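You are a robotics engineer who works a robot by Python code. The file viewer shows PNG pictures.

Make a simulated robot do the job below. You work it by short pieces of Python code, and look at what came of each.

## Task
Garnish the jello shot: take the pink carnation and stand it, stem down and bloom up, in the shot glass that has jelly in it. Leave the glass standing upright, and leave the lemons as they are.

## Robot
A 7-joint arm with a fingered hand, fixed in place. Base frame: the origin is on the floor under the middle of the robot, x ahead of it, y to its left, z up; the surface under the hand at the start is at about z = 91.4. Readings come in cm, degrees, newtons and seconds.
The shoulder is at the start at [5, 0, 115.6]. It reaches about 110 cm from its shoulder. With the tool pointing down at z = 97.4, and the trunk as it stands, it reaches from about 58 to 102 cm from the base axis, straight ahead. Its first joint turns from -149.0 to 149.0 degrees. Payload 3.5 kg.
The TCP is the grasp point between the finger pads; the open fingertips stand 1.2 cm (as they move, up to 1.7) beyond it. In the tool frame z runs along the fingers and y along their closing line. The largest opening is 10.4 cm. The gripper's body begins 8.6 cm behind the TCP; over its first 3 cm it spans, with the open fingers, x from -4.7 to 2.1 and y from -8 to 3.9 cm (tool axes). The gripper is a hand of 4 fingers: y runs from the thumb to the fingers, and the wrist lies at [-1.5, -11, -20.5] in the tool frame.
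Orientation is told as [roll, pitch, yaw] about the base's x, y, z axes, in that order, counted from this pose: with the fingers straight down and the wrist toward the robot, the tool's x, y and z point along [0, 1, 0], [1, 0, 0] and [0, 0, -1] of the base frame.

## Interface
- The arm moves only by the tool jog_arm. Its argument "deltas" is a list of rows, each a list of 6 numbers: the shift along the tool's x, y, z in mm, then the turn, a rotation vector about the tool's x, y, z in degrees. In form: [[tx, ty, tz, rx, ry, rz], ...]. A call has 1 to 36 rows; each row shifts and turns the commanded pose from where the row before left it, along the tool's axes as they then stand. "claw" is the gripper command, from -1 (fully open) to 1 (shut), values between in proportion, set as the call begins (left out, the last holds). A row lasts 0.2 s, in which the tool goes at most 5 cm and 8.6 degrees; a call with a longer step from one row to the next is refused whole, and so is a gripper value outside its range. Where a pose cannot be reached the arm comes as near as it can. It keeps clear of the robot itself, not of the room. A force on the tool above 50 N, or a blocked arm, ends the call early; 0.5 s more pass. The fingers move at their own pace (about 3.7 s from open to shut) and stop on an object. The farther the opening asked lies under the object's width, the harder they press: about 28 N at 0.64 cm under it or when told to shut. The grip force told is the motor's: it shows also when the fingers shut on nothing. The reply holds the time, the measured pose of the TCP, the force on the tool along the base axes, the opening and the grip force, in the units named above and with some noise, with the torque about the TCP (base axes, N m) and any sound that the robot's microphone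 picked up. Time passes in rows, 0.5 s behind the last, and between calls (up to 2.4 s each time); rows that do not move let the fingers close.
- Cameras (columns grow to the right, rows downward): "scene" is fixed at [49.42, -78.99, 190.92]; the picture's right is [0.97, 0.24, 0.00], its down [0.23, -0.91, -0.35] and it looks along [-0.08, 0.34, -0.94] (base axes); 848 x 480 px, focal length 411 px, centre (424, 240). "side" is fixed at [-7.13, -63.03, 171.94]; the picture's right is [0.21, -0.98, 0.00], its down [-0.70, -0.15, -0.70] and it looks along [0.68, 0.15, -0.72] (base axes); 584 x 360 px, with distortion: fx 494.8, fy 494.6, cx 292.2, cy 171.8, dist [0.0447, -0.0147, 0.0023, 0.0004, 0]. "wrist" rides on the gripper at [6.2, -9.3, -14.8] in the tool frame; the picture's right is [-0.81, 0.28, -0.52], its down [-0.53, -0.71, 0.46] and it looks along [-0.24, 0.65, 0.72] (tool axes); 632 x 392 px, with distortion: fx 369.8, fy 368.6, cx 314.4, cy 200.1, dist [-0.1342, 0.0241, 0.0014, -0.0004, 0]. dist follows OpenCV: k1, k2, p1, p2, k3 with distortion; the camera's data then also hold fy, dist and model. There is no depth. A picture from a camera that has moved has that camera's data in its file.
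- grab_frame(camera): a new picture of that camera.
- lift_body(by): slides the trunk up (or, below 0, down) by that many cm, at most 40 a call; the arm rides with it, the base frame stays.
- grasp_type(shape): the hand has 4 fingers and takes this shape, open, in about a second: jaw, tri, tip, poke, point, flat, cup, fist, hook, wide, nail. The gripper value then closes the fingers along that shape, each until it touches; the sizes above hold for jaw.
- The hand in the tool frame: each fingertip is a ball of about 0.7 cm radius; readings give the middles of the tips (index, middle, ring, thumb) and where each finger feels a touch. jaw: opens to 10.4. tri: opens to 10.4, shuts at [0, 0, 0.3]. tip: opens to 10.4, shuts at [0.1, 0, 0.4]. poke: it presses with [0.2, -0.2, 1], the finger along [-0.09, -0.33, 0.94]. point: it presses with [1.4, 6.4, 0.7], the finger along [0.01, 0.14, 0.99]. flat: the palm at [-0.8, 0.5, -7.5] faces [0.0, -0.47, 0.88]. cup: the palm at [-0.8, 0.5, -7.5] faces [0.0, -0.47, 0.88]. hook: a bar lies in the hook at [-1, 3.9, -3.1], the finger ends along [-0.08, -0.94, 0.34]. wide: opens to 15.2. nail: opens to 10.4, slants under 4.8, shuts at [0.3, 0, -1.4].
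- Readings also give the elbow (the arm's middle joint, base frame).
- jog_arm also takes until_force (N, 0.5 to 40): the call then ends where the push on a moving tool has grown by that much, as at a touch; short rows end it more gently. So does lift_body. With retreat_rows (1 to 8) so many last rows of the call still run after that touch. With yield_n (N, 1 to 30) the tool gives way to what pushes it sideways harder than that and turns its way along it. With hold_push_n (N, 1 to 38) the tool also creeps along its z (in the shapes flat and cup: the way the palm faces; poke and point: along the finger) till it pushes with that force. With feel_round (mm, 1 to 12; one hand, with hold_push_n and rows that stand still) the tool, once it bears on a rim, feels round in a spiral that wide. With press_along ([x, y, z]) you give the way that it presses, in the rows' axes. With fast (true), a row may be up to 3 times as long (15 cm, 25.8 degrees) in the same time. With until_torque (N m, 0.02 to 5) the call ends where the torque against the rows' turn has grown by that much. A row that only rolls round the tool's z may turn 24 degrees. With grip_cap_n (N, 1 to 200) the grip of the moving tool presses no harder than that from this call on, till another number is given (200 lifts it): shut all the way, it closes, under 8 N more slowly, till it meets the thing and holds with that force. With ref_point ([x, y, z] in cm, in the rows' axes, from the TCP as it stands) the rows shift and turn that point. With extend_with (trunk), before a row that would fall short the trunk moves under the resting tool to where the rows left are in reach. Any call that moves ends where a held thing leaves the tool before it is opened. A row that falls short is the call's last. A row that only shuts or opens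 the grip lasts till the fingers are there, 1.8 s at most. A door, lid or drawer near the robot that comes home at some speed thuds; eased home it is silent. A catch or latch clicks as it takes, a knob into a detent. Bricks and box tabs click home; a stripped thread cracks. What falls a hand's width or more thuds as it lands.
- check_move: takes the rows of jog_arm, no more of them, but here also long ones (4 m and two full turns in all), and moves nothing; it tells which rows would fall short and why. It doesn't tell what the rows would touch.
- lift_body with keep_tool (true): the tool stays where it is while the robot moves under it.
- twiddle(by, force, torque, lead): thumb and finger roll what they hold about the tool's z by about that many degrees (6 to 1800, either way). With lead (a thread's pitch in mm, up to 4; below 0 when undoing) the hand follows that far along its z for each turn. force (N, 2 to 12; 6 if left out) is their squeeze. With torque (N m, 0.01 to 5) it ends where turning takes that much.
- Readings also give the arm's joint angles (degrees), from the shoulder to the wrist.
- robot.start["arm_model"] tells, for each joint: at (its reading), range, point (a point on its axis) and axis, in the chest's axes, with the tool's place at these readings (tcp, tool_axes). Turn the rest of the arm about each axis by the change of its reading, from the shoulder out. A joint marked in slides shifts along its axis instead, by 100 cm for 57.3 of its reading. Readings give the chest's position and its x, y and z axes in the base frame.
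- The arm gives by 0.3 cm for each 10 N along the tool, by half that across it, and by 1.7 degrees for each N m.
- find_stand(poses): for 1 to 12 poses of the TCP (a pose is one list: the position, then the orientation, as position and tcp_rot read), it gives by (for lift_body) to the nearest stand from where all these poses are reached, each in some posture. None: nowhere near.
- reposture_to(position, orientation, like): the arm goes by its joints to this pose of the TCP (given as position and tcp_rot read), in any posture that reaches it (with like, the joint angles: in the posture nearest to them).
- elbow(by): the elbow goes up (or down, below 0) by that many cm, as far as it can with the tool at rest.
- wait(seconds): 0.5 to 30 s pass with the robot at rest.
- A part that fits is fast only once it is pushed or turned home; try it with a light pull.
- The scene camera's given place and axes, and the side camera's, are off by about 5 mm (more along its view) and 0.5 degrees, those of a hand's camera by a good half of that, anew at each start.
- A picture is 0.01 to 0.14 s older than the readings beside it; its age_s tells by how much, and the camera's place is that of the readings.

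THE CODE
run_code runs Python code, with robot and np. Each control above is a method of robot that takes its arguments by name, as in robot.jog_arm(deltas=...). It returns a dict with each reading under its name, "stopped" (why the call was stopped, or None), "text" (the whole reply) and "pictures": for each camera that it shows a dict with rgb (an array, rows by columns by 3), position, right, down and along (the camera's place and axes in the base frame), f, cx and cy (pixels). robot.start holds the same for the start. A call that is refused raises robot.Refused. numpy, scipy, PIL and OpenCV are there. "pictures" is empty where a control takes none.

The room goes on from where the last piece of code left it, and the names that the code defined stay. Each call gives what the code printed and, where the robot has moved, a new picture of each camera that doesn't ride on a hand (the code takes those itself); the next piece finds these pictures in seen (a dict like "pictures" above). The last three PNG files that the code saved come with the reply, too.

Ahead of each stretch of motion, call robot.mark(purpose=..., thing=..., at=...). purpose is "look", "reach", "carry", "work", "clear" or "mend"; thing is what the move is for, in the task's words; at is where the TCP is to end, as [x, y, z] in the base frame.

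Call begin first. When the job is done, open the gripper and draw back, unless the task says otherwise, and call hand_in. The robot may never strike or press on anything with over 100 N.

Request:
begin()

```text
The code runs in /workdir/runs/start0.
time: 0.0
position: [54.22, -15.83, 124.27]
tcp_rot: [0.0, 0.0, 0.0]
force: [-0.4, -0.3, 0.5]
moment: [0.02, -0.02, 0.01]
grip_width: 10.35
gripper_force: 0.1
shape: jaw
fingertips: [[0.57, 5.81, 0.32], [-1.1, 5.84, 0.41], [-2.82, 5.91, 0.05], [0.0, -5.93, 0.2]]
joint angles: [24.4, 124.8, 3.4, 3.0, 14.4, -90.4, -19.8]
elbow: [35.71, -13.91, 139.14]
trunk travel left (down, up): [-64.1, 6.9]
chest position: [-0.1, 0.03, 115.55]
chest axes: [[1.0, 0.0002, 0.0006], [-0.0002, 1.0, -0.0001], [-0.0006, 0.0001, 1.0]]
at 0 s; pictures: scene, side
```

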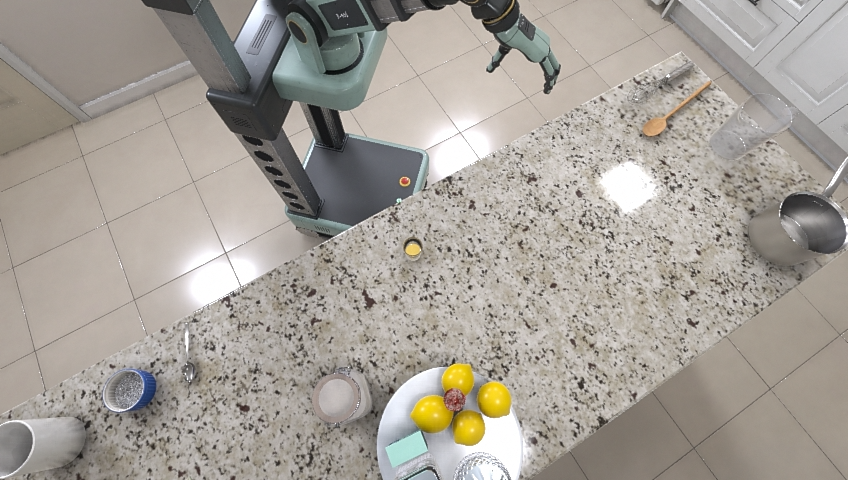

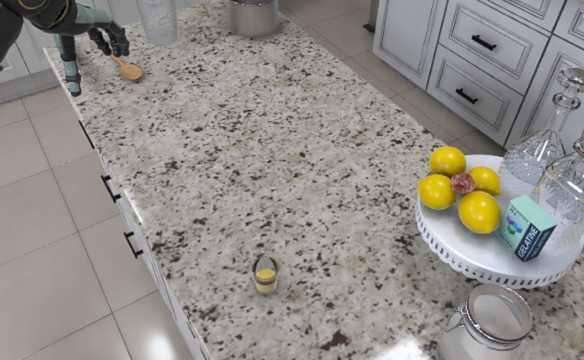

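```python
from PIL import Image
import cv2
print(robot.start.keys())
print(robot.start['arm_model'])
P=robot.start['pictures']
for k,v in P.items():
    print(k,{a:b for a,b in v.items() if a!='rgb'})
def crop(p,box,s,name):
    im=Image.fromarray(p['rgb'].astype(np.uint8)).crop(box)
    im=im.resize((im.width*s,im.height*s),Image.BICUBIC); im.save(name)
crop(P['scene'],(390,345,530,480),7,'a.png')
crop(P['side'],(400,120,584,300),6,'b.png')
w=robot.grab_frame(camera='wrist')
print(w['text'])
print({a:b for a,b in w['pictures']['wrist'].items() if a!='rgb'})
Image.fromarray(w['pictures']['wrist']['rgb']).save('w.png')
```

```text
dict_keys(['stopped', 'text', 'time', 'position', 'tcp_rot', 'force', 'moment', 'grip_width', 'gripper_force', 'shape', 'fingertips', 'joint angles', 'elbow', 'trunk travel left (down, up)', 'chest position', 'chest axes', 'pictures', 'arm_model'])
{'at': [24.42, 124.84, 3.4, 3.03, 14.41, -90.38, -19.84], 'range': [[-147.0, 147.0], [38.0, 138.0], [0.0, 14.0], [0.0, 14.0], [-164.0, 164.0], [-115.0, 115.0], [-172.0, 172.0]], 'point': [[5.06, -0.02, -12.94], [5.06, -0.02, 0.06], [30.43, -11.53, 19.43], [35.88, -14.01, 23.59], [35.88, -14.01, 23.59], [43.35, -17.4, 29.29], [47.26, -17.4, 24.1]], 'axis': [[-0.0006, 0.0001, -1.0], [-0.4134, -0.9105, 0.0001], [0.7476, -0.3394, 0.5708], [0.7476, -0.3394, 0.5708], [0.7476, -0.3394, 0.5708], [-0.2711, -0.9406, -0.2042], [0.6013, 0.0001, -0.799]], 'slides': [False, False, True, True, False, False, False], 'tcp': [54.38, -15.9, 8.76], 'tool_axes': [[-0.0001, 1.0, 0.0001], [1.0, 0.0001, -0.0007], [-0.0007, 0.0001, -1.0]]}
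scene {'position': array([ 49.42, -78.99, 190.92]), 'right': array([0.9698, 0.2438, 0.    ]), 'down': array([ 0.2286, -0.9092, -0.3479]), 'along': array([-0.0848,  0.3374, -0.9375]), 'f': 411.0, 'cx': 424.0, 'cy': 240.0, 'age_s': 0.018}
wrist {'position': array([ 44.94,  -9.63, 138.92]), 'right': array([ 0.2756, -0.8112,  0.5158]), 'down': array([-0.7124, -0.5326, -0.457 ]), 'along': array([ 0.6454, -0.2415, -0.7246]), 'f': 369.8, 'cx': 314.4, 'cy': 200.1, 'fy': 368.6, 'dist': array([-0.1342,  0.0241,  0.0014, -0.0004,  0.    ]), 'model': 'radial', 'age_s': 0.027}
side {'position': array([ -7.13, -63.03, 171.94]), 'right': array([ 0.2119, -0.9773,  0.    ]), 'down': array([-0.7016, -0.1521, -0.6961]), 'along': array([ 0.6803,  0.1475, -0.7179]), 'f': 494.8, 'cx': 292.2, 'cy': 171.8, 'fy': 494.6, 'dist': array([ 0.0447, -0.0147,  0.0023,  0.0004,  0.    ]), 'model': 'radial', 'age_s': 0.025}
taken
{'position': array([ 44.94,  -9.63, 138.92]), 'right': array([ 0.2756, -0.8112,  0.5158]), 'down': array([-0.7124, -0.5326, -0.457 ]), 'along': array([ 0.6454, -0.2415, -0.7246]), 'f': 369.8, 'cx': 314.4, 'cy': 200.1, 'fy': 368.6, 'dist': array([-0.1342,  0.0241,  0.0014, -0.0004,  0.    ]), 'model': 'radial', 'age_s': 0.027}
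at 0 s; pictures: a.png, b.png, w.png
```

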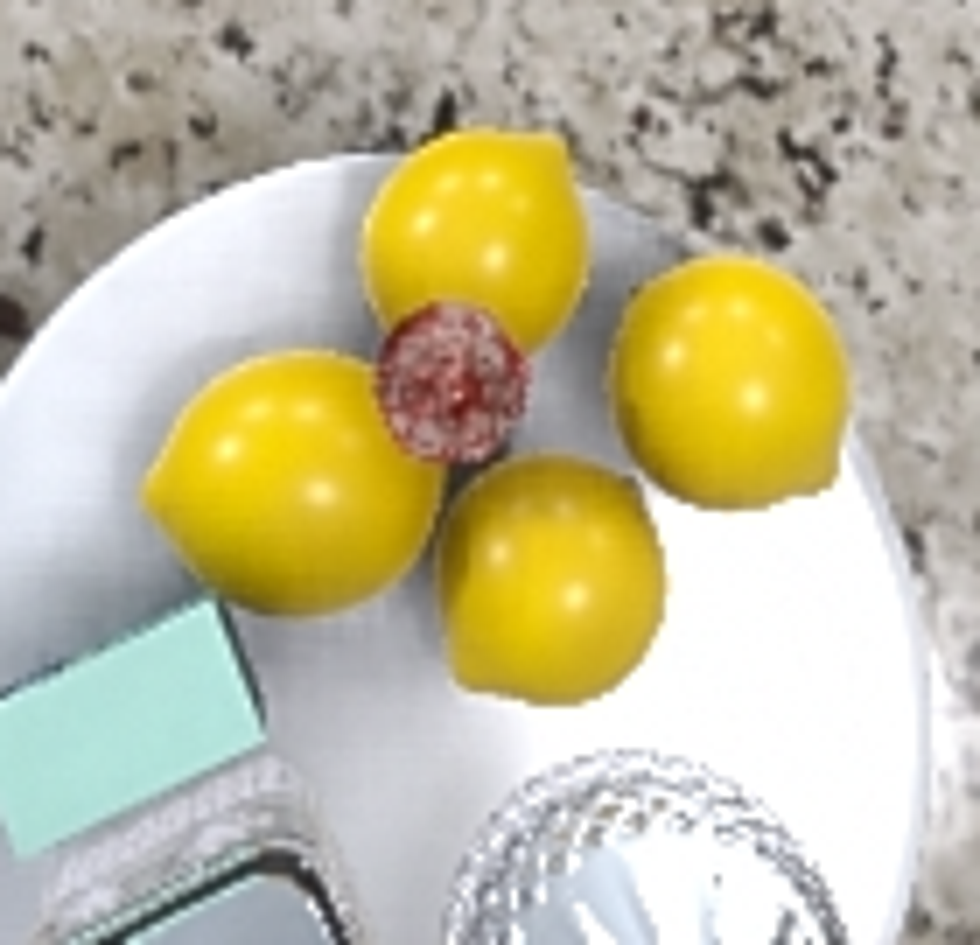

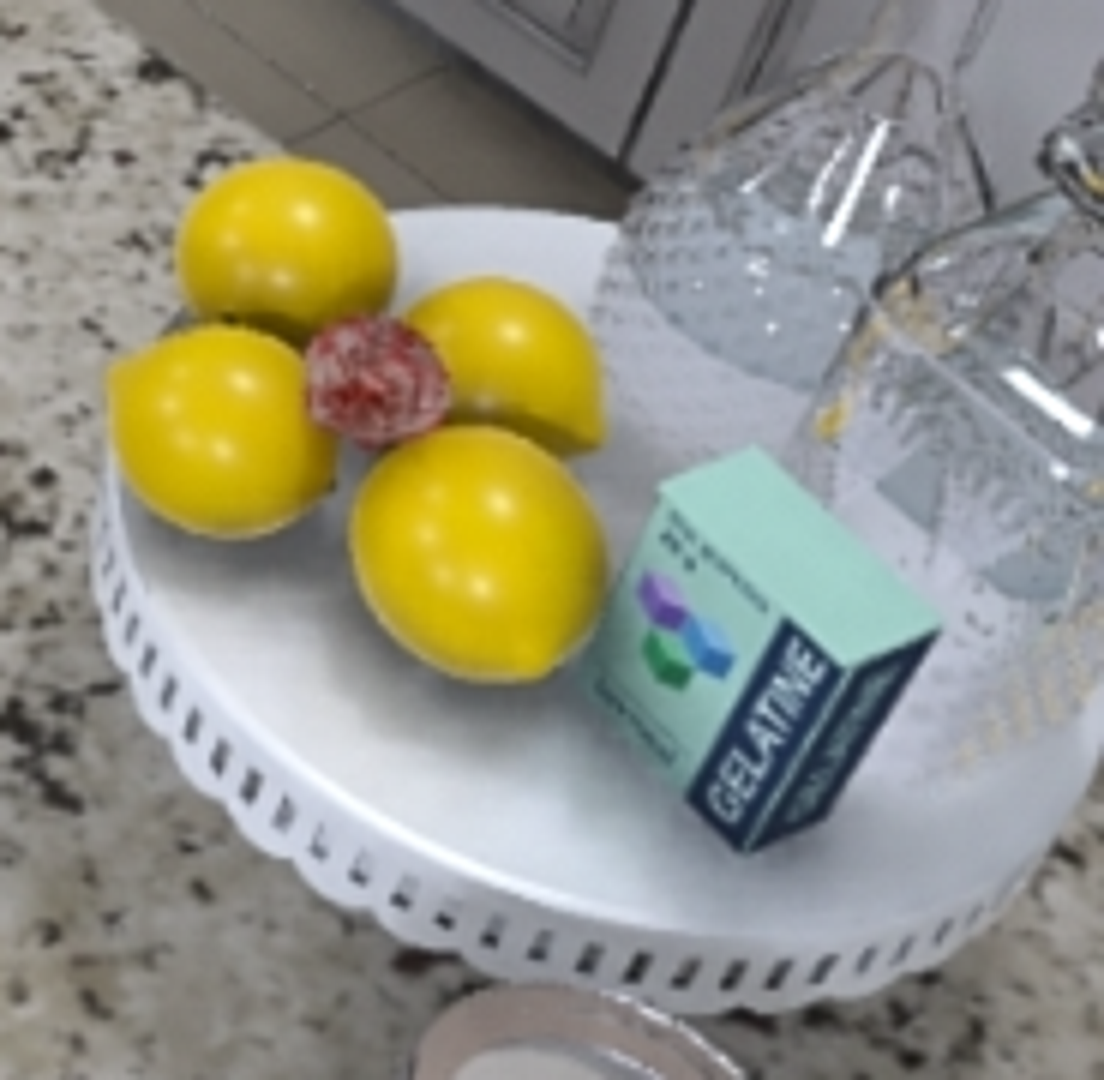

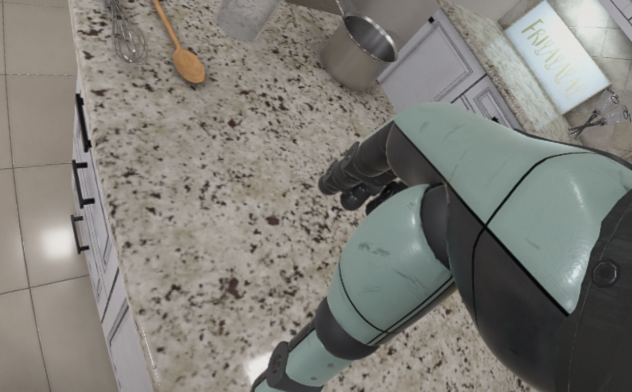

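```python
def ray(p,u,v):
    K=np.array([[p['f'],0,p['cx']],[0,p.get('fy',p['f']),p['cy']],[0,0,1.]])
    d=np.array(p.get('dist',np.zeros(5)),float)
    x,y=cv2.undistortPoints(np.array([[[u,v]]],float),K,d)[0,0]
    r=x*np.array(p['right'])+y*np.array(p['down'])+np.array(p['along'])
    return np.array(p['position'],float),r/np.linalg.norm(r)
def proj(p,X):
    X=np.atleast_2d(np.array(X,float))-p['position']
    c=np.stack([X@p['right'],X@p['down'],X@p['along']],1)
    K=np.array([[p['f'],0,p['cx']],[0,p.get('fy',p['f']),p['cy']],[0,0,1.]])
    d=np.array(p.get('dist',np.zeros(5)),float)
    return cv2.projectPoints(c,np.zeros(3),np.zeros(3),K,d)[0][:,0]
def tri(rs):
    A=np.zeros((3,3));b=np.zeros(3)
    for o,d in rs:
        M=np.eye(3)-np.outer(d,d);A+=M;b+=M@o
    X=np.linalg.solve(A,b)
    return X,[round(float(np.linalg.norm(np.cross(X-o,d))),2) for o,d in rs]
def onz(p,u,v,z):
    o,d=ray(p,u,v);return o+d*(z-o[2])/d[2]
np.set_printoptions(precision=2,suppress=True)
S,D=P['scene'],P['side']
def a(u,v):return ray(S,390+u/7-.5,345+v/7-.5)
def b(u,v):return ray(D,400+u/6-.5,120+v/6-.5)
for n,x,y,wa,wb in [('bloom',(452,383),(378,381),155,143),('L1',(476,245),(225,430),225,215),('L2',(730,383),(287,250),240,200),('L3',(552,580),(500,370),225,190),('L4',(303,483),(480,553),265,250)]:
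    X,e=tri([a(*x),b(*y)])
    print(n,X,e,wa/7/411*((X-S['position'])@S['along']),wb/6/494.8*((X-D['position'])@D['along']))
for x,y in [((215,598),(659,486)),((264,736),(754,447)),((18,858),(940,625))]:
    print('box',tri([a(*x),b(*y)]))
# average frames
def avg(cam,n=8):
    fs=[robot.grab_frame(camera=cam)['pictures'][cam] for i in range(n)]
    p=dict(fs[-1]);p['rgb']=np.mean([f['rgb'] for f in fs],0).astype(np.uint8);return p
S0=avg('scene');D0=avg('side')
crop(S0,(393,229,433,269),22,'a.png')
crop(D0,(235,245,295,305),15,'b.png')
crop(D0,(435,158,490,213),16,'c.png')
```

```text
bloom [ 55.   -78.91 110.17] [0.16, 0.16] 4.054191341982224 4.058976203317189
L1 [ 55.07 -75.3  107.18] [0.18, 0.18] 6.19935143553565 6.300166834557098
L2 [ 62.46 -77.02 107.75] [0.1, 0.1] 6.4674320869339335 6.154474234454784
L3 [ 58.8  -83.03 107.62] [0.19, 0.19] 5.938693701608765 5.636718740743533
L4 [ 51.88 -82.32 107.16] [0.15, 0.15] 7.110713246613652 7.057610421316677
box (array([ 50.21, -85.23, 112.67]), [0.2, 0.2])
box (array([ 52.15, -87.84, 112.67]), [0.12, 0.12])
box (array([ 47.05, -91.8 , 112.51]), [0.05, 0.05])
at 0 s; pictures: a.png, b.png, c.png
```

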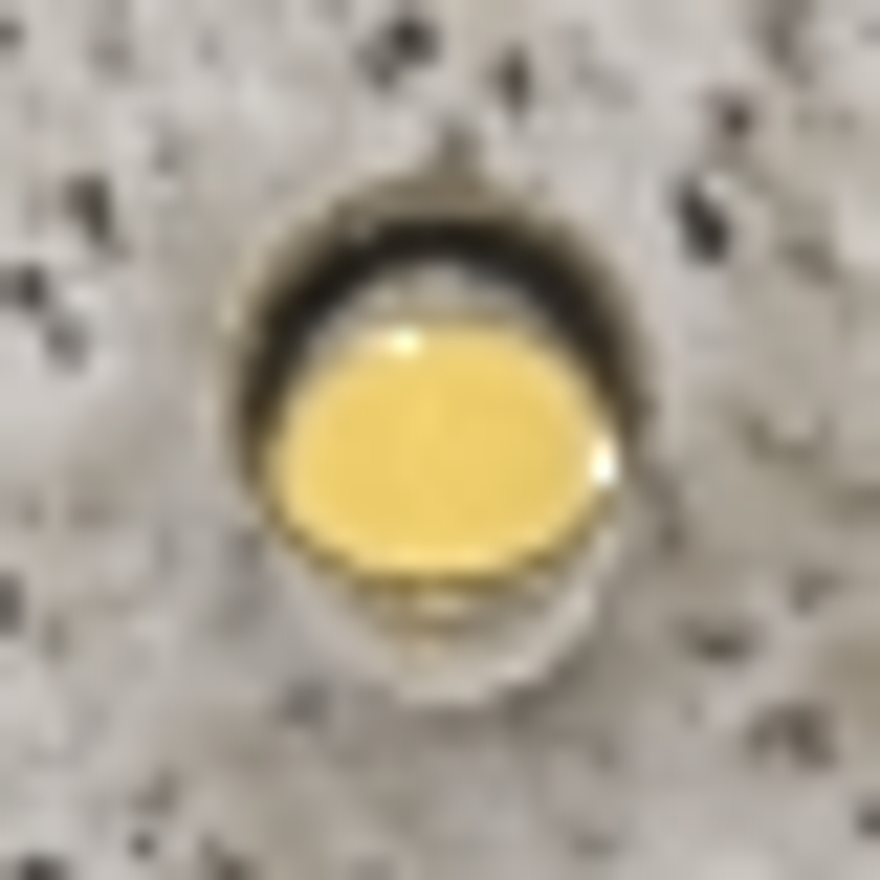

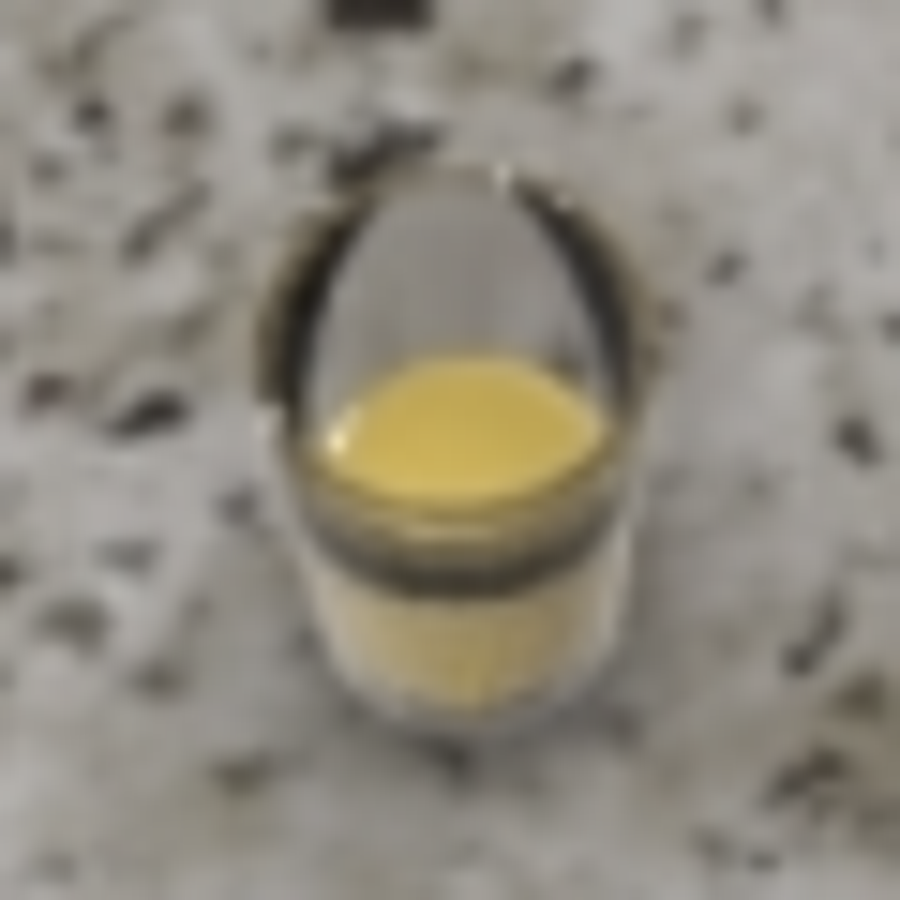

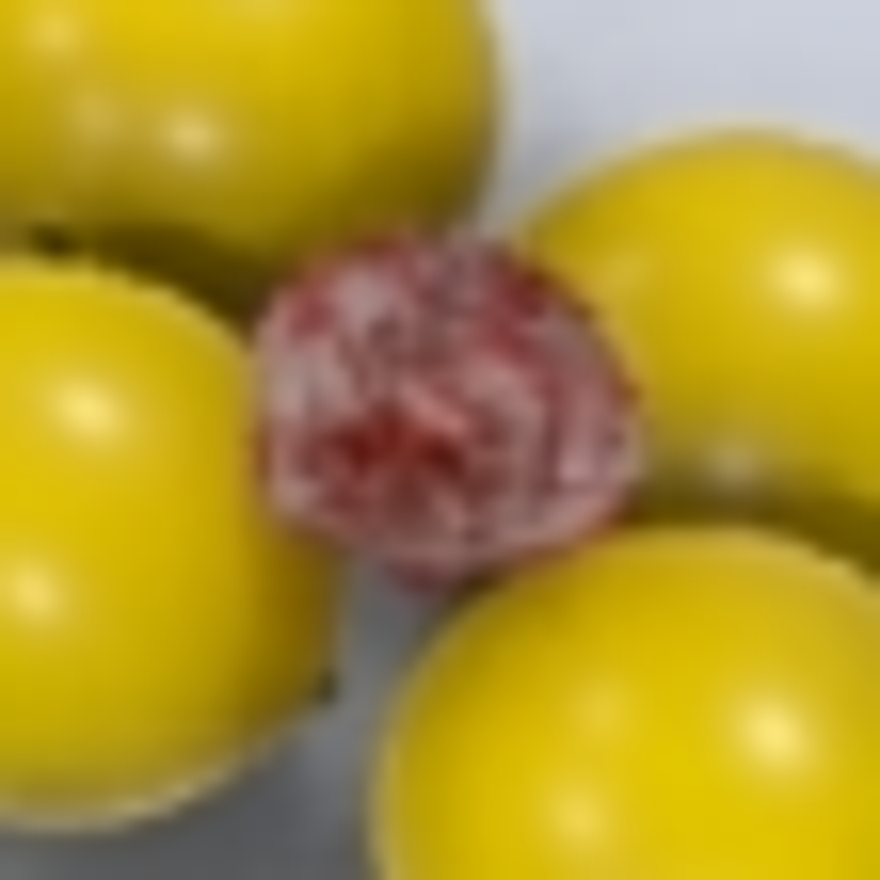

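```python
def cp(p,box,s):
    return lambda u,v: ray(p,box[0]+u/s-.5,box[1]+v/s-.5)
ga=cp(S0,(393,229),22);gb=cp(D0,(235,245),15)
X,e=tri([ga(436,385),gb(458,345)]);print('rim',X,e,420/22/411*((X-S['position'])@S['along']),400/15/494.8*((X-D['position'])@D['along']))
X,e=tri([ga(445,485),gb(468,485)]);print('jelly',X,e)
X,e=tri([ga(450,545),gb(472,615)]);print('base',X,e)
# counter features
print(tri([ray(S,368.5,299),ray(D,335,340)]))
crop(S0,(425,370,485,430),16,'a.png')
crop(D0,(470,50,584,260),5,'b.png')
crop(S0,(290,330,560,480),4,'c.png')
```

```text
rim [ 38.74 -48.13  98.74] [0.15, 0.15] 4.539730402354922 4.63212685632945
jelly [ 38.79 -48.16  95.68] [0.1, 0.1]
base [ 38.71 -48.05  92.96] [0.18, 0.18]
(array([ 31.22, -61.87,  92.88]), [0.15, 0.15])
at 0 s; pictures: a.png, b.png, c.png
```

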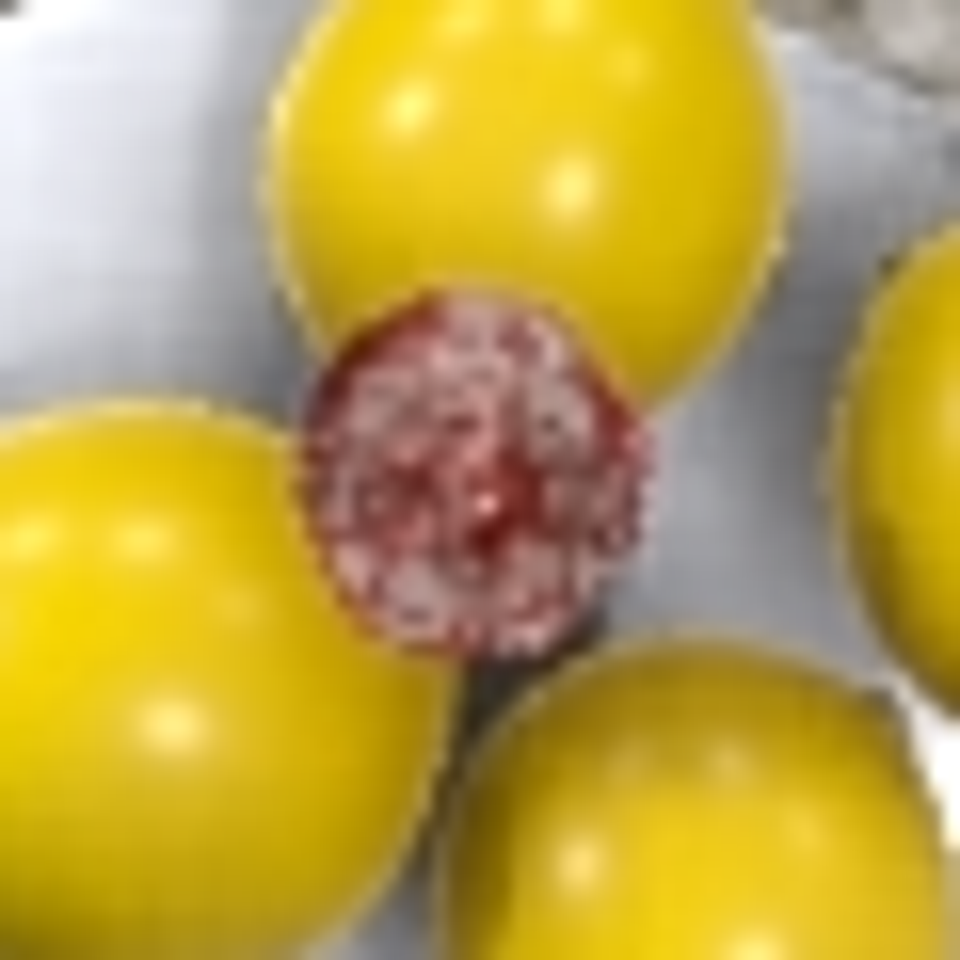

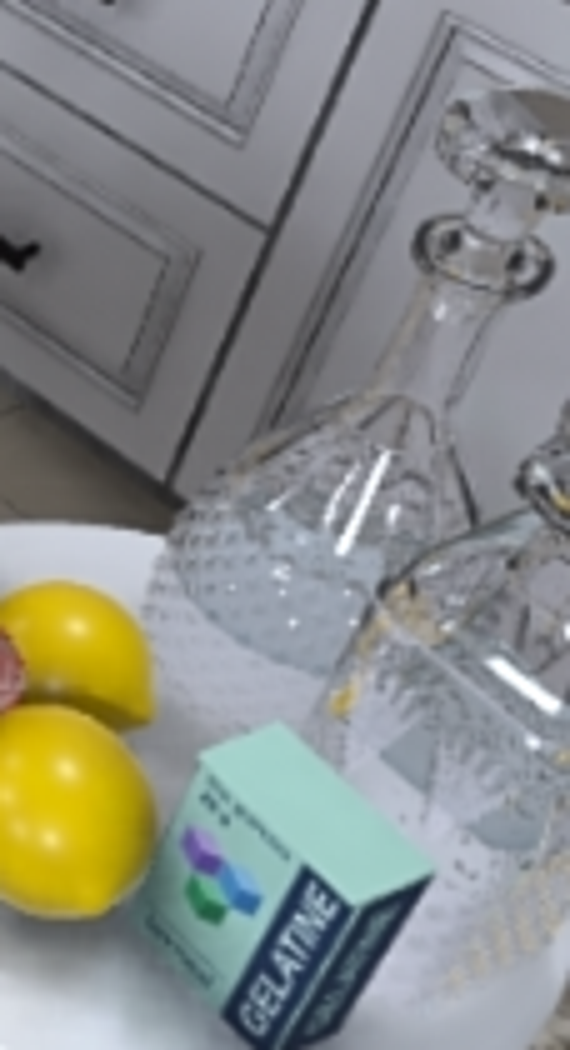

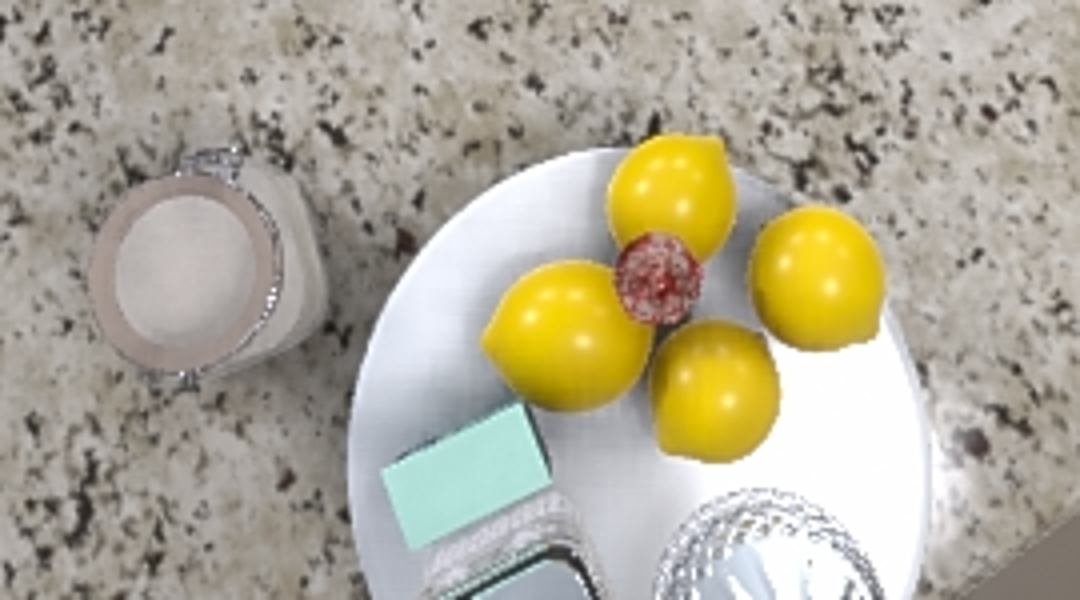

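```python
W0=avg('wrist')
def ortho(p,x0,x1,y0,y1,z,res=0.1):
    xs=np.arange(x0,x1,res);ys=np.arange(y0,y1,res)
    XX,YY=np.meshgrid(xs,ys)
    X=np.stack([XX.ravel(),YY.ravel(),np.full(XX.size,z)],1)-p['position']
    c=np.stack([X@p['right'],X@p['down'],X@p['along']],1)
    x=c[:,0]/c[:,2];y=c[:,1]/c[:,2];r2=x*x+y*y
    k1,k2,p1,p2,k3=p.get('dist',np.zeros(5))
    g=1+k1*r2+k2*r2*r2
    u=p['f']*(x*g+2*p1*x*y+p2*(r2+2*x*x))+p['cx'];v=p.get('fy',p['f'])*(y*g+p1*(r2+2*y*y)+2*p2*x*y)+p['cy']
    ok=(c[:,2]>0)&(r2<2)&(u>=0)&(v>=0)&(u<p['rgb'].shape[1]-1)&(v<p['rgb'].shape[0]-1)
    u[~ok]=-10
    im=cv2.remap(p['rgb'],u.reshape(XX.shape).astype(np.float32),v.reshape(XX.shape).astype(np.float32),cv2.INTER_CUBIC)
    return im,ok.reshape(XX.shape)
def match(p,q,box=(10,110,-100,20),z=91.4,res=0.125,h=24,sr=22,step=32,thr=0.7):
    A,ma=ortho(p,*box,z,res);B,mb=ortho(q,*box,z,res)
    def g(I):
        G=cv2.cvtColor(I,cv2.COLOR_RGB2GRAY).astype(np.float32);return cv2.GaussianBlur(G,(0,0),1.5)-cv2.GaussianBlur(G,(0,0),8)
    Ag,Bg=g(A),g(B);out=[]
    for i in range(h+sr,A.shape[0]-h-sr,step):
        for j in range(h+sr,A.shape[1]-h-sr,step):
            if not ma[i-h:i+h+1,j-h:j+h+1].all() or not mb[i-h-8:i+h+9,j-h-8:j+h+9].all():continue
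            r=cv2.matchTemplate(Bg[i-h-sr:i+h+sr+1,j-h-sr:j+h+sr+1],Ag[i-h:i+h+1,j-h:j+h+1],cv2.TM_CCOEFF_NORMED)
            _,m,_,(u,v)=cv2.minMaxLoc(r)
            if m<thr or min(u,v)<1 or max(u,v)>2*sr-1:continue
            r2=r.copy();r2[max(0,v-6):v+7,max(0,u-6):u+7]=0
            if r2.max()>0.7*m:continue
            du=.5*(r[v,u-1]-r[v,u+1])/(r[v,u-1]-2*r[v,u]+r[v,u+1]);dv=.5*(r[v-1,u]-r[v+1,u])/(r[v-1,u]-2*r[v,u]+r[v+1,u])
            Xa=np.array([box[0]+j*res,box[2]+i*res,z]);Xb=Xa+[(u+du-sr)*res,(v+dv-sr)*res,0]
            out.append((proj(p,Xa)[0],proj(q,Xb)[0],Xa,Xb,m))
    return out
mSD=match(S0,D0);mSW=match(S0,W0);mDW=match(D0,W0)
for m in (mSD,mSW,mDW):
    print(len(m))
    for t in m[::max(1,len(m)//10)]:print(t[2],t[3]-t[2],round(t[4],2))
crop(S0,(470,20,580,110),9,'a.png')
crop(D0,(40,0,150,110),9,'b.png')
from scipy.spatial.transform import Rotation as Rot
R0=np.array([[0,1,0],[1,0,0],[0,0,-1.]]).T
def Rof(rpy):return Rot.from_euler('xyz',rpy,degrees=True).as_matrix()@R0
def rpyof(R):return Rot.from_matrix(R@R0.T).as_euler('xyz',degrees=True)
st=robot.start
tips=np.array(st['position'])+np.array(st['fingertips'])@Rof(st['tcp_rot']).T
print((proj(S0,tips)+.5-[470,20])*9,(proj(D0,tips)+.5-[40,0])*9)
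```

```text
303
[ 39.75 -78.25  91.4 ] [ 0.78 -0.39  0.  ] 0.9
[ 59.75 -66.25  91.4 ] [ 0.86 -0.49  0.  ] 0.99
[ 43.75 -58.25  91.4 ] [ 0.93 -0.46  0.  ] 0.98
[ 91.75 -54.25  91.4 ] [ 0.91 -0.57  0.  ] 0.96
[ 79.75 -46.25  91.4 ] [ 0.92 -0.56  0.  ] 0.97
[ 59.75 -38.25  91.4 ] [ 1.   -0.52  0.  ] 0.99
[ 39.75 -30.25  91.4 ] [ 1.07 -0.51  0.  ] 0.92
[ 91.75 -26.25  91.4 ] [ 1.03 -0.59  0.  ] 0.94
[ 63.75 -14.25  91.4 ] [ 1.1  -0.56  0.  ] 0.97
[103.75  -6.25  91.4 ] [ 1.13 -0.61  0.  ] 0.95
[91.75  9.75 91.4 ] [ 1.2  -0.61  0.  ] 0.96
103
[ 75.75 -70.25  91.4 ] [1.21 0.09 0.  ] 0.79
[ 75.75 -30.25  91.4 ] [ 1.18 -0.1   0.  ] 0.94
[ 63.75 -22.25  91.4 ] [ 1.12 -0.2   0.  ] 0.99
[ 59.75 -18.25  91.4 ] [ 1.11 -0.25  0.  ] 0.99
[ 59.75 -14.25  91.4 ] [ 1.09 -0.26  0.  ] 0.99
[ 59.75 -10.25  91.4 ] [ 1.08 -0.26  0.  ] 0.98
[59.75 -6.25 91.4 ] [ 1.1  -0.26  0.  ] 0.72
[99.75 -6.25 91.4 ] [1.36 0.05 0.  ] 0.98
[95.75 -2.25 91.4 ] [1.27 0.07 0.  ] 0.94
[75.75  5.75 91.4 ] [ 1.1  -0.14  0.  ] 0.93
[95.75  9.75 91.4 ] [1.31 0.04 0.  ] 0.71
112
[ 75.75 -70.25  91.4 ] [0.39 0.6  0.  ] 0.89
[ 75.75 -30.25  91.4 ] [0.15 0.44 0.  ] 0.98
[ 59.75 -22.25  91.4 ] [0.03 0.3  0.  ] 0.97
[103.75 -22.25  91.4 ] [0.32 0.64 0.  ] 0.96
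[ 99.75 -18.25  91.4 ] [0.25 0.62 0.  ] 0.98
[ 95.75 -14.25  91.4 ] [0.2  0.61 0.  ] 0.96
[ 91.75 -10.25  91.4 ] [0.12 0.58 0.  ] 0.97
[91.75 -6.25 91.4 ] [0.1  0.59 0.  ] 0.98
[95.75 -2.25 91.4 ] [0.17 0.65 0.  ] 0.95
[79.75  5.75 91.4 ] [-0.07  0.49  0.  ] 0.97
[99.75  9.75 91.4 ] [0.11 0.65 0.  ] 0.91
[[736.17 555.29]
 [725.95 616.43]
 [722.89 666.65]
 [219.74 469.92]] [[605.71 474.3 ]
 [687.86 487.95]
 [767.77 480.62]
 [321.93 829.71]]
at 0 s; pictures: a.png, b.png
```

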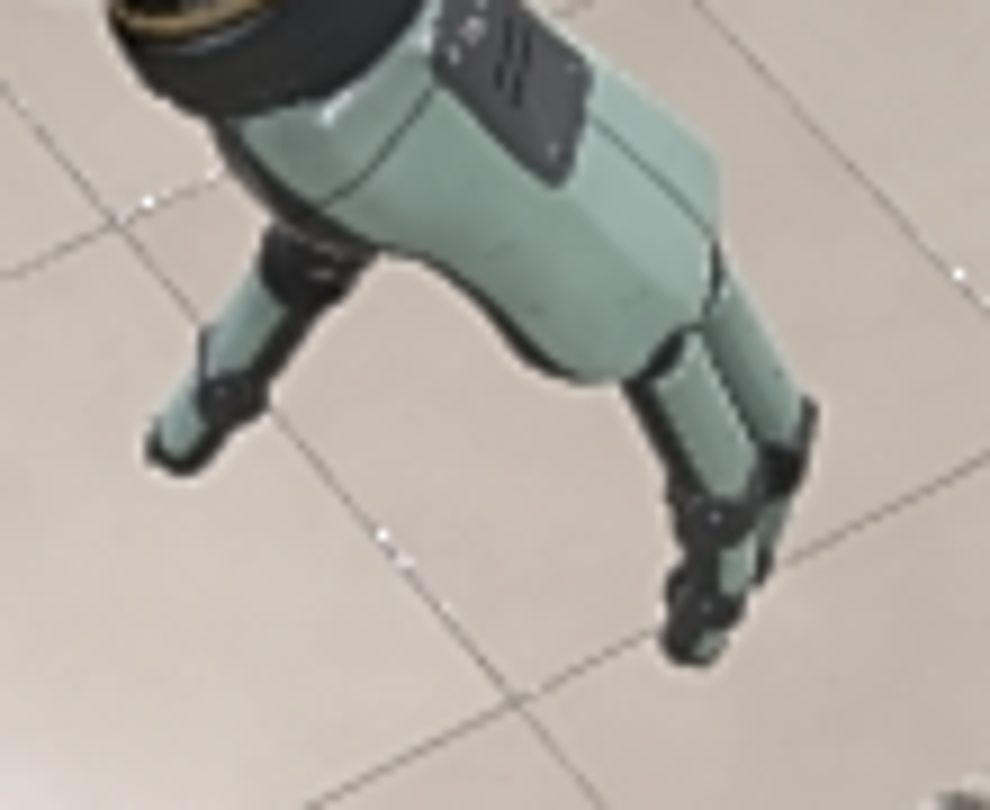

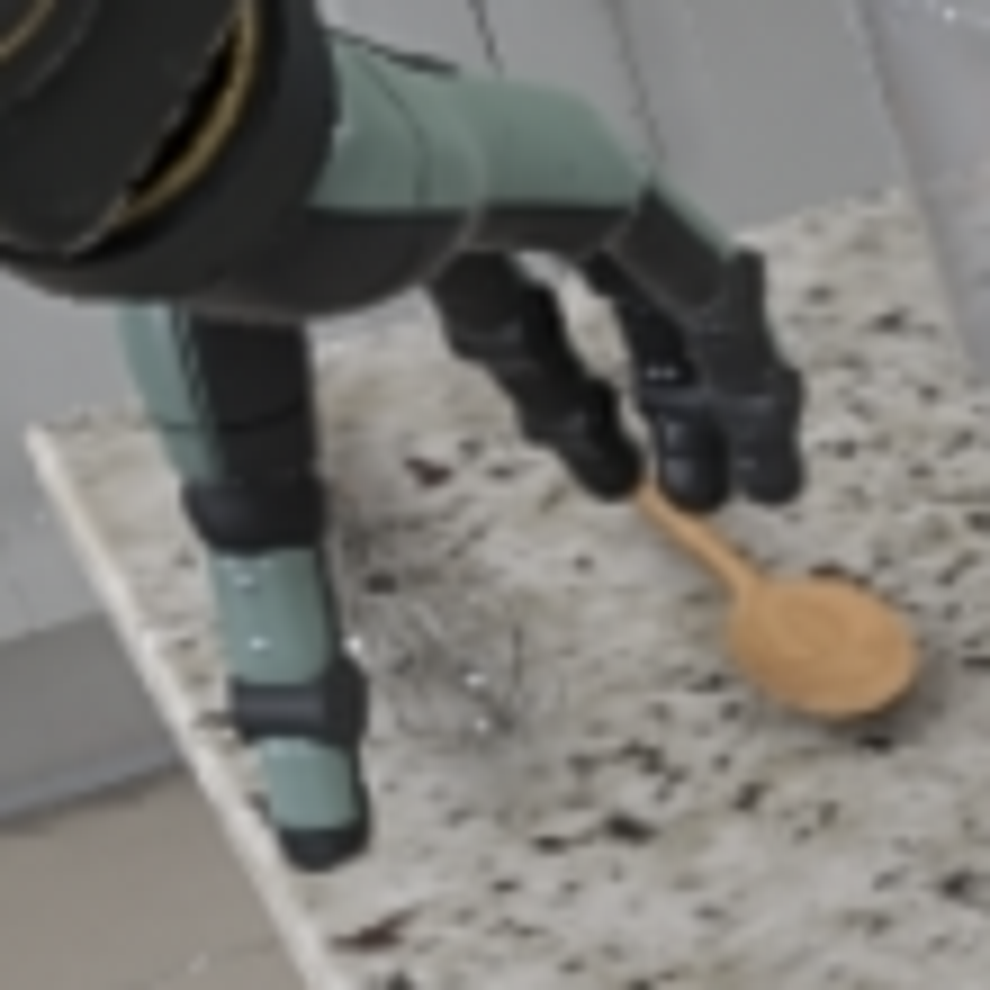

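```python
from scipy.optimize import least_squares
def corr(p,c):
    q=dict(p);M=np.stack([p['right'],p['down'],p['along']],1)
    q['position']=p['position']+M@c[:3]
    M2=M@Rot.from_rotvec(np.radians(c[3:])).as_matrix()
    q['right'],q['down'],q['along']=M2.T
    return q
def onzs(p,uv,z):
    K=np.array([[p['f'],0,p['cx']],[0,p.get('fy',p['f']),p['cy']],[0,0,1.]])
    d=np.array(p.get('dist',np.zeros(5)),float)
    xy=cv2.undistortPointsIter(np.array(uv,float).reshape(-1,1,2),K,d,None,None,(3,40,1e-9))[:,0] if hasattr(cv2,'undistortPointsIter') else cv2.undistortPoints(np.array(uv,float).reshape(-1,1,2),K,d)[:,0]
    r=xy[:,:1]*p['right']+xy[:,1:]*p['down']+p['along']
    return p['position']+r*((z-p['position'][2])/r[:,2:])
pairs=[(S0,0,D0,1,mSD),(S0,0,W0,2,mSW),(D0,1,W0,2,mDW)]
anch=[(S0,0,tips[[3,2]],np.array([(178,447),(694,637)])/9+[470,20]-.5),(D0,1,tips,np.array([(607,466),(693,477),(769,470),(323,826)])/9+[40,0]-.5)]
def res(x):
    C=x[:18].reshape(3,6);z=x[18];r=[]
    for p,i,q,j,m in pairs:
        r.append(((onzs(corr(p,C[i]),[t[0] for t in m],z)-onzs(corr(q,C[j]),[t[1] for t in m],z))[:,:2]/0.1).ravel())
    for p,i,X,uv in anch:r.append(((proj(corr(p,C[i]),X)-uv)/0.7).ravel())
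    sg=np.array([.5,.5,.8,.5,.5,.5])
    r+= [C[0]/sg,C[1]/sg,C[2]/sg/0.6,[(z-91.4)/0.5]]
    return np.concatenate(r)
x=np.zeros(19);x[18]=91.4
o=least_squares(res,x,loss='soft_l1');x=o.x;C=x[:18].reshape(3,6);print(C,x[18],np.std(o.fun),o.fun[-31:-19])
S=corr(S0,C[0]);D=corr(D0,C[1])
for n,x1,y in [('bloom',(452,383),(378,381)),('L1',(476,245),(225,430)),('L2',(730,383),(287,250)),('L3',(552,580),(500,370)),('L4',(303,483),(480,553)),('box',(215,598),(659,486)),('box',(264,736),(754,447))]:
    print(n,tri([a(*x1),b(*y)]))
ga=cp(S,(393,229),22);gb=cp(D,(235,245),15)
print('rim',tri([ga(436,385),gb(458,345)]),'jelly',tri([ga(445,485),gb(468,485)]),'base',tri([ga(450,545),gb(472,615)]))
```

```text
[[ 0.44  0.17  0.3  -0.24  0.26 -0.01]
 [-0.17  0.08  0.37  0.08  0.03 -0.18]
 [ 0.1   0.01  0.25 -0.38  0.19  0.03]] 91.49721559241384 0.8083549853562795 [ 1.38 -1.06 -0.51  0.29  0.32  0.05 -0.24  0.52  0.44  0.5  -0.04 -0.73]
bloom (array([ 55.93, -79.  , 109.35]), [0.04, 0.04])
L1 (array([ 56.02, -75.37, 106.29]), [0.06, 0.06])
L2 (array([ 63.45, -77.09, 106.91]), [0.03, 0.03])
L3 (array([ 59.75, -83.15, 106.81]), [0.07, 0.07])
L4 (array([ 52.8 , -82.44, 106.3 ]), [0.05, 0.05])
box (array([ 51.08, -85.36, 111.91]), [0.1, 0.1])
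box (array([ 53.02, -87.98, 111.93]), [0.03, 0.03])
rim (array([ 39.62, -47.91,  97.41]), [0.02, 0.02]) jelly (array([ 39.68, -47.95,  94.29]), [0.03, 0.03]) base (array([ 39.62, -47.84,  91.52]), [0.05, 0.05])
at 0 s; pictures: none, as the robot has not moved
```

```python
from scipy.spatial.transform import Slerp
from scipy.interpolate import CubicSpline, PchipInterpolator
cur={'p':np.array(st['position'],float),'R':Rof(st['tcp_rot'])}
def rows_from(poses,p=None,R=None):
    p=cur['p'] if p is None else p;R=cur['R'] if R is None else R;rows=[]
    for q,Q in poses:
        rows.append([float(v) for v in np.r_[R.T@(q-p)*10,Rot.from_matrix(R.T@Q).as_rotvec(degrees=True)]]);p,R=q,Q
    return rows
def ease(n):
    t=np.arange(1,n+1)/n;return t*t*(3-2*t)
def bez(pts,s):
    pts=[np.array(p,float) for p in pts]
    while len(pts)>1:pts=[(1-s)*u+s*v for u,v in zip(pts[:-1],pts[1:])]
    return pts[0]
def path(pts,R1,n,p0=None,Rs=None):
    p0=cur['p'] if p0 is None else p0;Rs=cur['R'] if Rs is None else Rs
    sl=Slerp([0,1],Rot.from_matrix([Rs,R1]))
    return [(bez([p0]+list(pts),s),sl(min(s,1)).as_matrix()) for s in ease(n)]
def upd(r):
    cur['p']=np.array(r['position'],float);cur['R']=Rof(r['tcp_rot']);cur['r']=r;print(r['text']);return r
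def go(poses,**k):return upd(robot.jog_arm(deltas=rows_from(poses),**k))
B=np.array([55.93,-79.0,109.35]);G=np.array([39.63,-47.9,97.4])
Rg=Rof([-7,0,-11]);print('wrist',B+Rg@[-1.5,-11,-20.8],np.linalg.norm(B+Rg@[-1.5,-11,-20.8]-[5,0,115.6]))
hov=B+[0,0,9.5]
ps=path([[55.5,-70,125],hov],Rg,28)
print(np.max(np.linalg.norm(np.array(rows_from(ps))[:,:3],axis=1)))
print(robot.check_move(deltas=rows_from(ps+[(B+[0,0,.2],Rg),(B+[0,0,10],Rg),(G+[0,0,12],Rg),(G+[0,0,1],Rg)]))['text'])
print(proj(D,[[55.9,-79,103.4]]),(proj(D,[[55.9,-79,103.4],[55.9,-79,106]])+.5-[435,158])*16)
```

```text
wrist [ 45.33 -75.87 130.18] 87.15537877867158
40.440245888647055
would fall short: row 22, 23, 24, 25, 26, 27, 28, 29, 30 (row 22: joint 3, 4 at its end (1 is at the shoulder); short by 0.6 cm and 0.0 degrees; another posture of the arm reaches the last pose; with extend_with the robot looks for a place from which the rows are in reach)
fingertips at the last pose, as now bent (base frame): [[45.5, -48.5, 98.1], [45.3, -50.2, 98.2], [45.0, -51.8, 98.8], [33.9, -46.8, 98.3]]
[[454.06 205.58]] [[312.92 769.28]
 [368.74 616.01]]
at 0 s; pictures: scene, side
```

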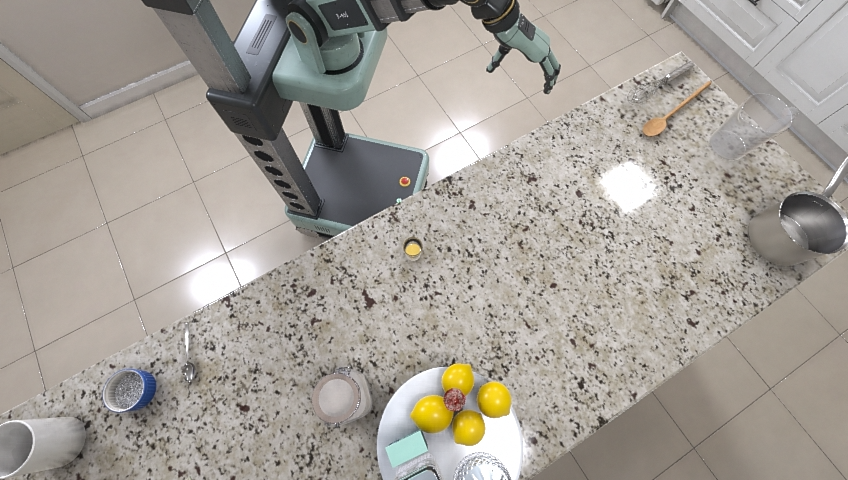

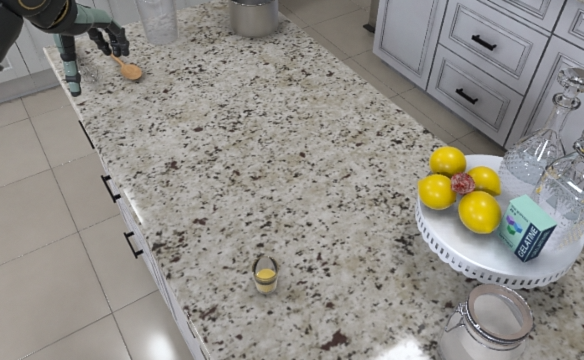

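```python
def wd(p,R,zs=115.6):return np.linalg.norm(p+R@[-1.5,-11,-20.5]-[4.96,0,zs])
print([round(wd(*ps[i]),2) for i in (19,20,21,22)])
for rpy in ([-7,0,-11],[-10,0,-11],[-13,0,-11],[-16,0,-11],[-10,-10,-11],[-10,-20,-11],[-7,0,-20],[0,0,-55],[0,-20,-20],[-5,-20,-15]):
    R=Rof(rpy)
    for dz in (0,8):
        t=robot.check_move(deltas=rows_from(path([B+[0,0,dz]],R,6)))['text'].split('\n')[0]
        f=robot.find_stand(poses=[list(map(float,B+[0,0,dz]))+rpy])
        print(rpy,dz,round(wd(B+[0,0,dz],R),1),t[:130],'|',f['text'][:100])
```

```text
[np.float64(85.93), np.float64(86.87), np.float64(87.61), np.float64(88.18)]
[-7, 0, -11] 0 87.2 every row is in reach | by: None
[-7, 0, -11] 8 88.8 would fall short: row 6 (row 6: joint 3, 4 at its end (1 is at the shoulder); short by 2.2 cm and 0.0 degrees; no clear posture re | by: None
[-10, 0, -11] 0 86.3 every row is in reach | by: None
[-10, 0, -11] 8 88.0 would fall short: row 6 (row 6: joint 3, 4 at its end (1 is at the shoulder); short by 1.3 cm and 0.0 degrees; the last pose is in | by: None
[-13, 0, -11] 0 85.5 every row is in reach | by: None
[-13, 0, -11] 8 87.2 every row is in reach | by: None
[-16, 0, -11] 0 84.7 every row is in reach | by: None
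[-16, 0, -11] 8 86.3 every row is in reach | by: None
[-10, -10, -11] 0 83.9 every row is in reach | by: None
[-10, -10, -11] 8 85.4 every row is in reach | by: None
[-10, -20, -11] 0 81.8 every row is in reach | by: 0.0
[-10, -20, -11] 8 83.1 every row is in reach | by: None
[-7, 0, -20] 0 86.0 every row is in reach | by: None
[-7, 0, -20] 8 87.7 would fall short: row 6 (row 6: joint 3, 4 at its end (1 is at the shoulder); short by 0.9 cm and 0.0 degrees; the last pose is in | by: None
[0, 0, -55] 0 84.3 every row is in reach | by: None
[0, 0, -55] 8 86.0 every row is in reach | by: None
[0, -20, -20] 0 82.5 every row is in reach | by: None
[0, -20, -20] 8 83.7 every row is in reach | by: None
[-5, -20, -15] 0 82.3 every row is in reach | by: None
[-5, -20, -15] 8 83.6 every row is in reach | by: None
at 0 s; pictures: scene, side
```

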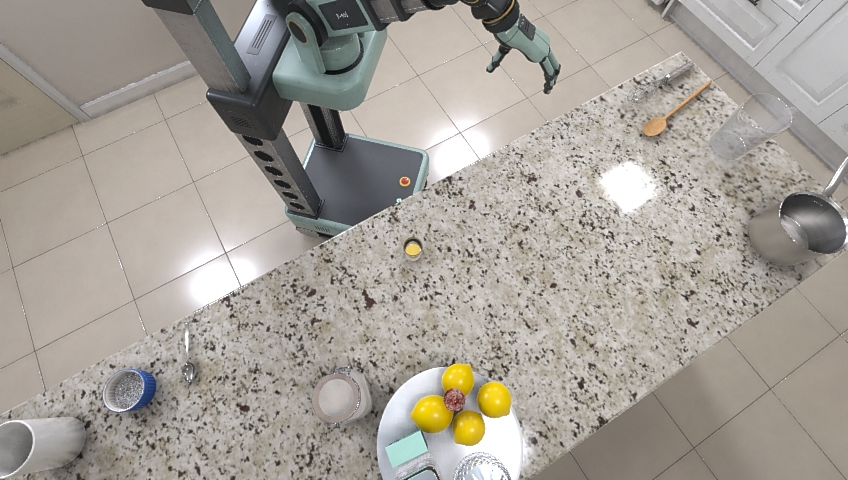

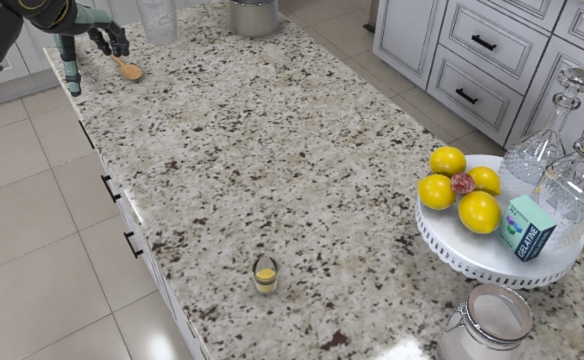

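```python
Rg=Rof([-8,-12,-20])
hov=B-8.5*Rg[:,2];print(hov,wd(hov,Rg),wd(B,Rg),wd(B+[0,0,7],Rg))
robot.mark(purpose='reach',thing='pink carnation',at=[float(v) for v in B])
upd(robot.grasp_type(shape='tri'))
ps=path([[53.5,-69,125],hov],Rg,26)
t=robot.check_move(deltas=rows_from(ps))['text'];print(t)
if t.startswith('every'):
    go(ps,claw=-0.15)
    W1=avg('wrist',4)
    crop(W1,(0,0,632,392),2,'w.png')
    print(proj(corr(W1,C[2]),B))
```

```text
[ 54.69 -77.29 117.58] 81.93994635242827 82.41921326406306 83.6855030187836
time: 0.9
position: [54.22, -15.84, 124.28]
tcp_rot: [0.0, 0.0, 0.0]
force: [0.2, -0.7, -0.5]
moment: [0.0, -0.01, -0.03]
grip_width: 10.21
gripper_force: 0.1
shape: tri
fingertips: [[0.79, 5.78, 0.29], [-0.85, 5.88, 0.38], [-2.54, -0.64, -5.04], [0.0, -5.93, 0.2]]
joint angles: [24.4, 124.8, 3.4, 3.0, 14.4, -90.4, -19.8]
elbow: [35.71, -13.91, 139.14]
trunk travel left (down, up): [-64.1, 6.9]
chest position: [-0.1, 0.03, 115.55]
chest axes: [[1.0, 0.0, 0.0006], [0.0, 1.0, -0.0001], [-0.0006, 0.0001, 1.0]]
every row is in reach
fingertips at the last pose, as now bent (base frame): [[60.4, -78.6, 118.4], [59.9, -80.2, 118.6], [52.5, -78.3, 122.8], [49.4, -75.4, 116.2]]
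time: 7.3
position: [54.68, -77.29, 117.5]
tcp_rot: [-8.0, -12.0, -20.0]
force: [0.0, -0.6, 0.0]
moment: [0.04, 0.02, 0.0]
grip_width: 5.88
gripper_force: 0.0
shape: tri
fingertips: [[0.8, 3.63, 0.43], [-0.96, 3.69, 0.36], [-2.48, -0.69, -5.45], [0.05, -3.85, 0.31]]
joint angles: [63.0, 104.0, 12.2, 11.8, 29.0, -63.2, -48.4]
elbow: [36.6, -62.39, 133.01]
joints allow a turn about the tool's z of: [110.0, -30.0]
trunk travel left (down, up): [-64.1, 6.9]
chest position: [-0.07, -0.17, 115.55]
chest axes: [[1.0, 0.0, 0.0006], [0.0, 1.0, 0.0007], [-0.0006, -0.0007, 1.0]]
[[246.15 308.49]]
at 7 s; pictures: scene, side, w.png
```

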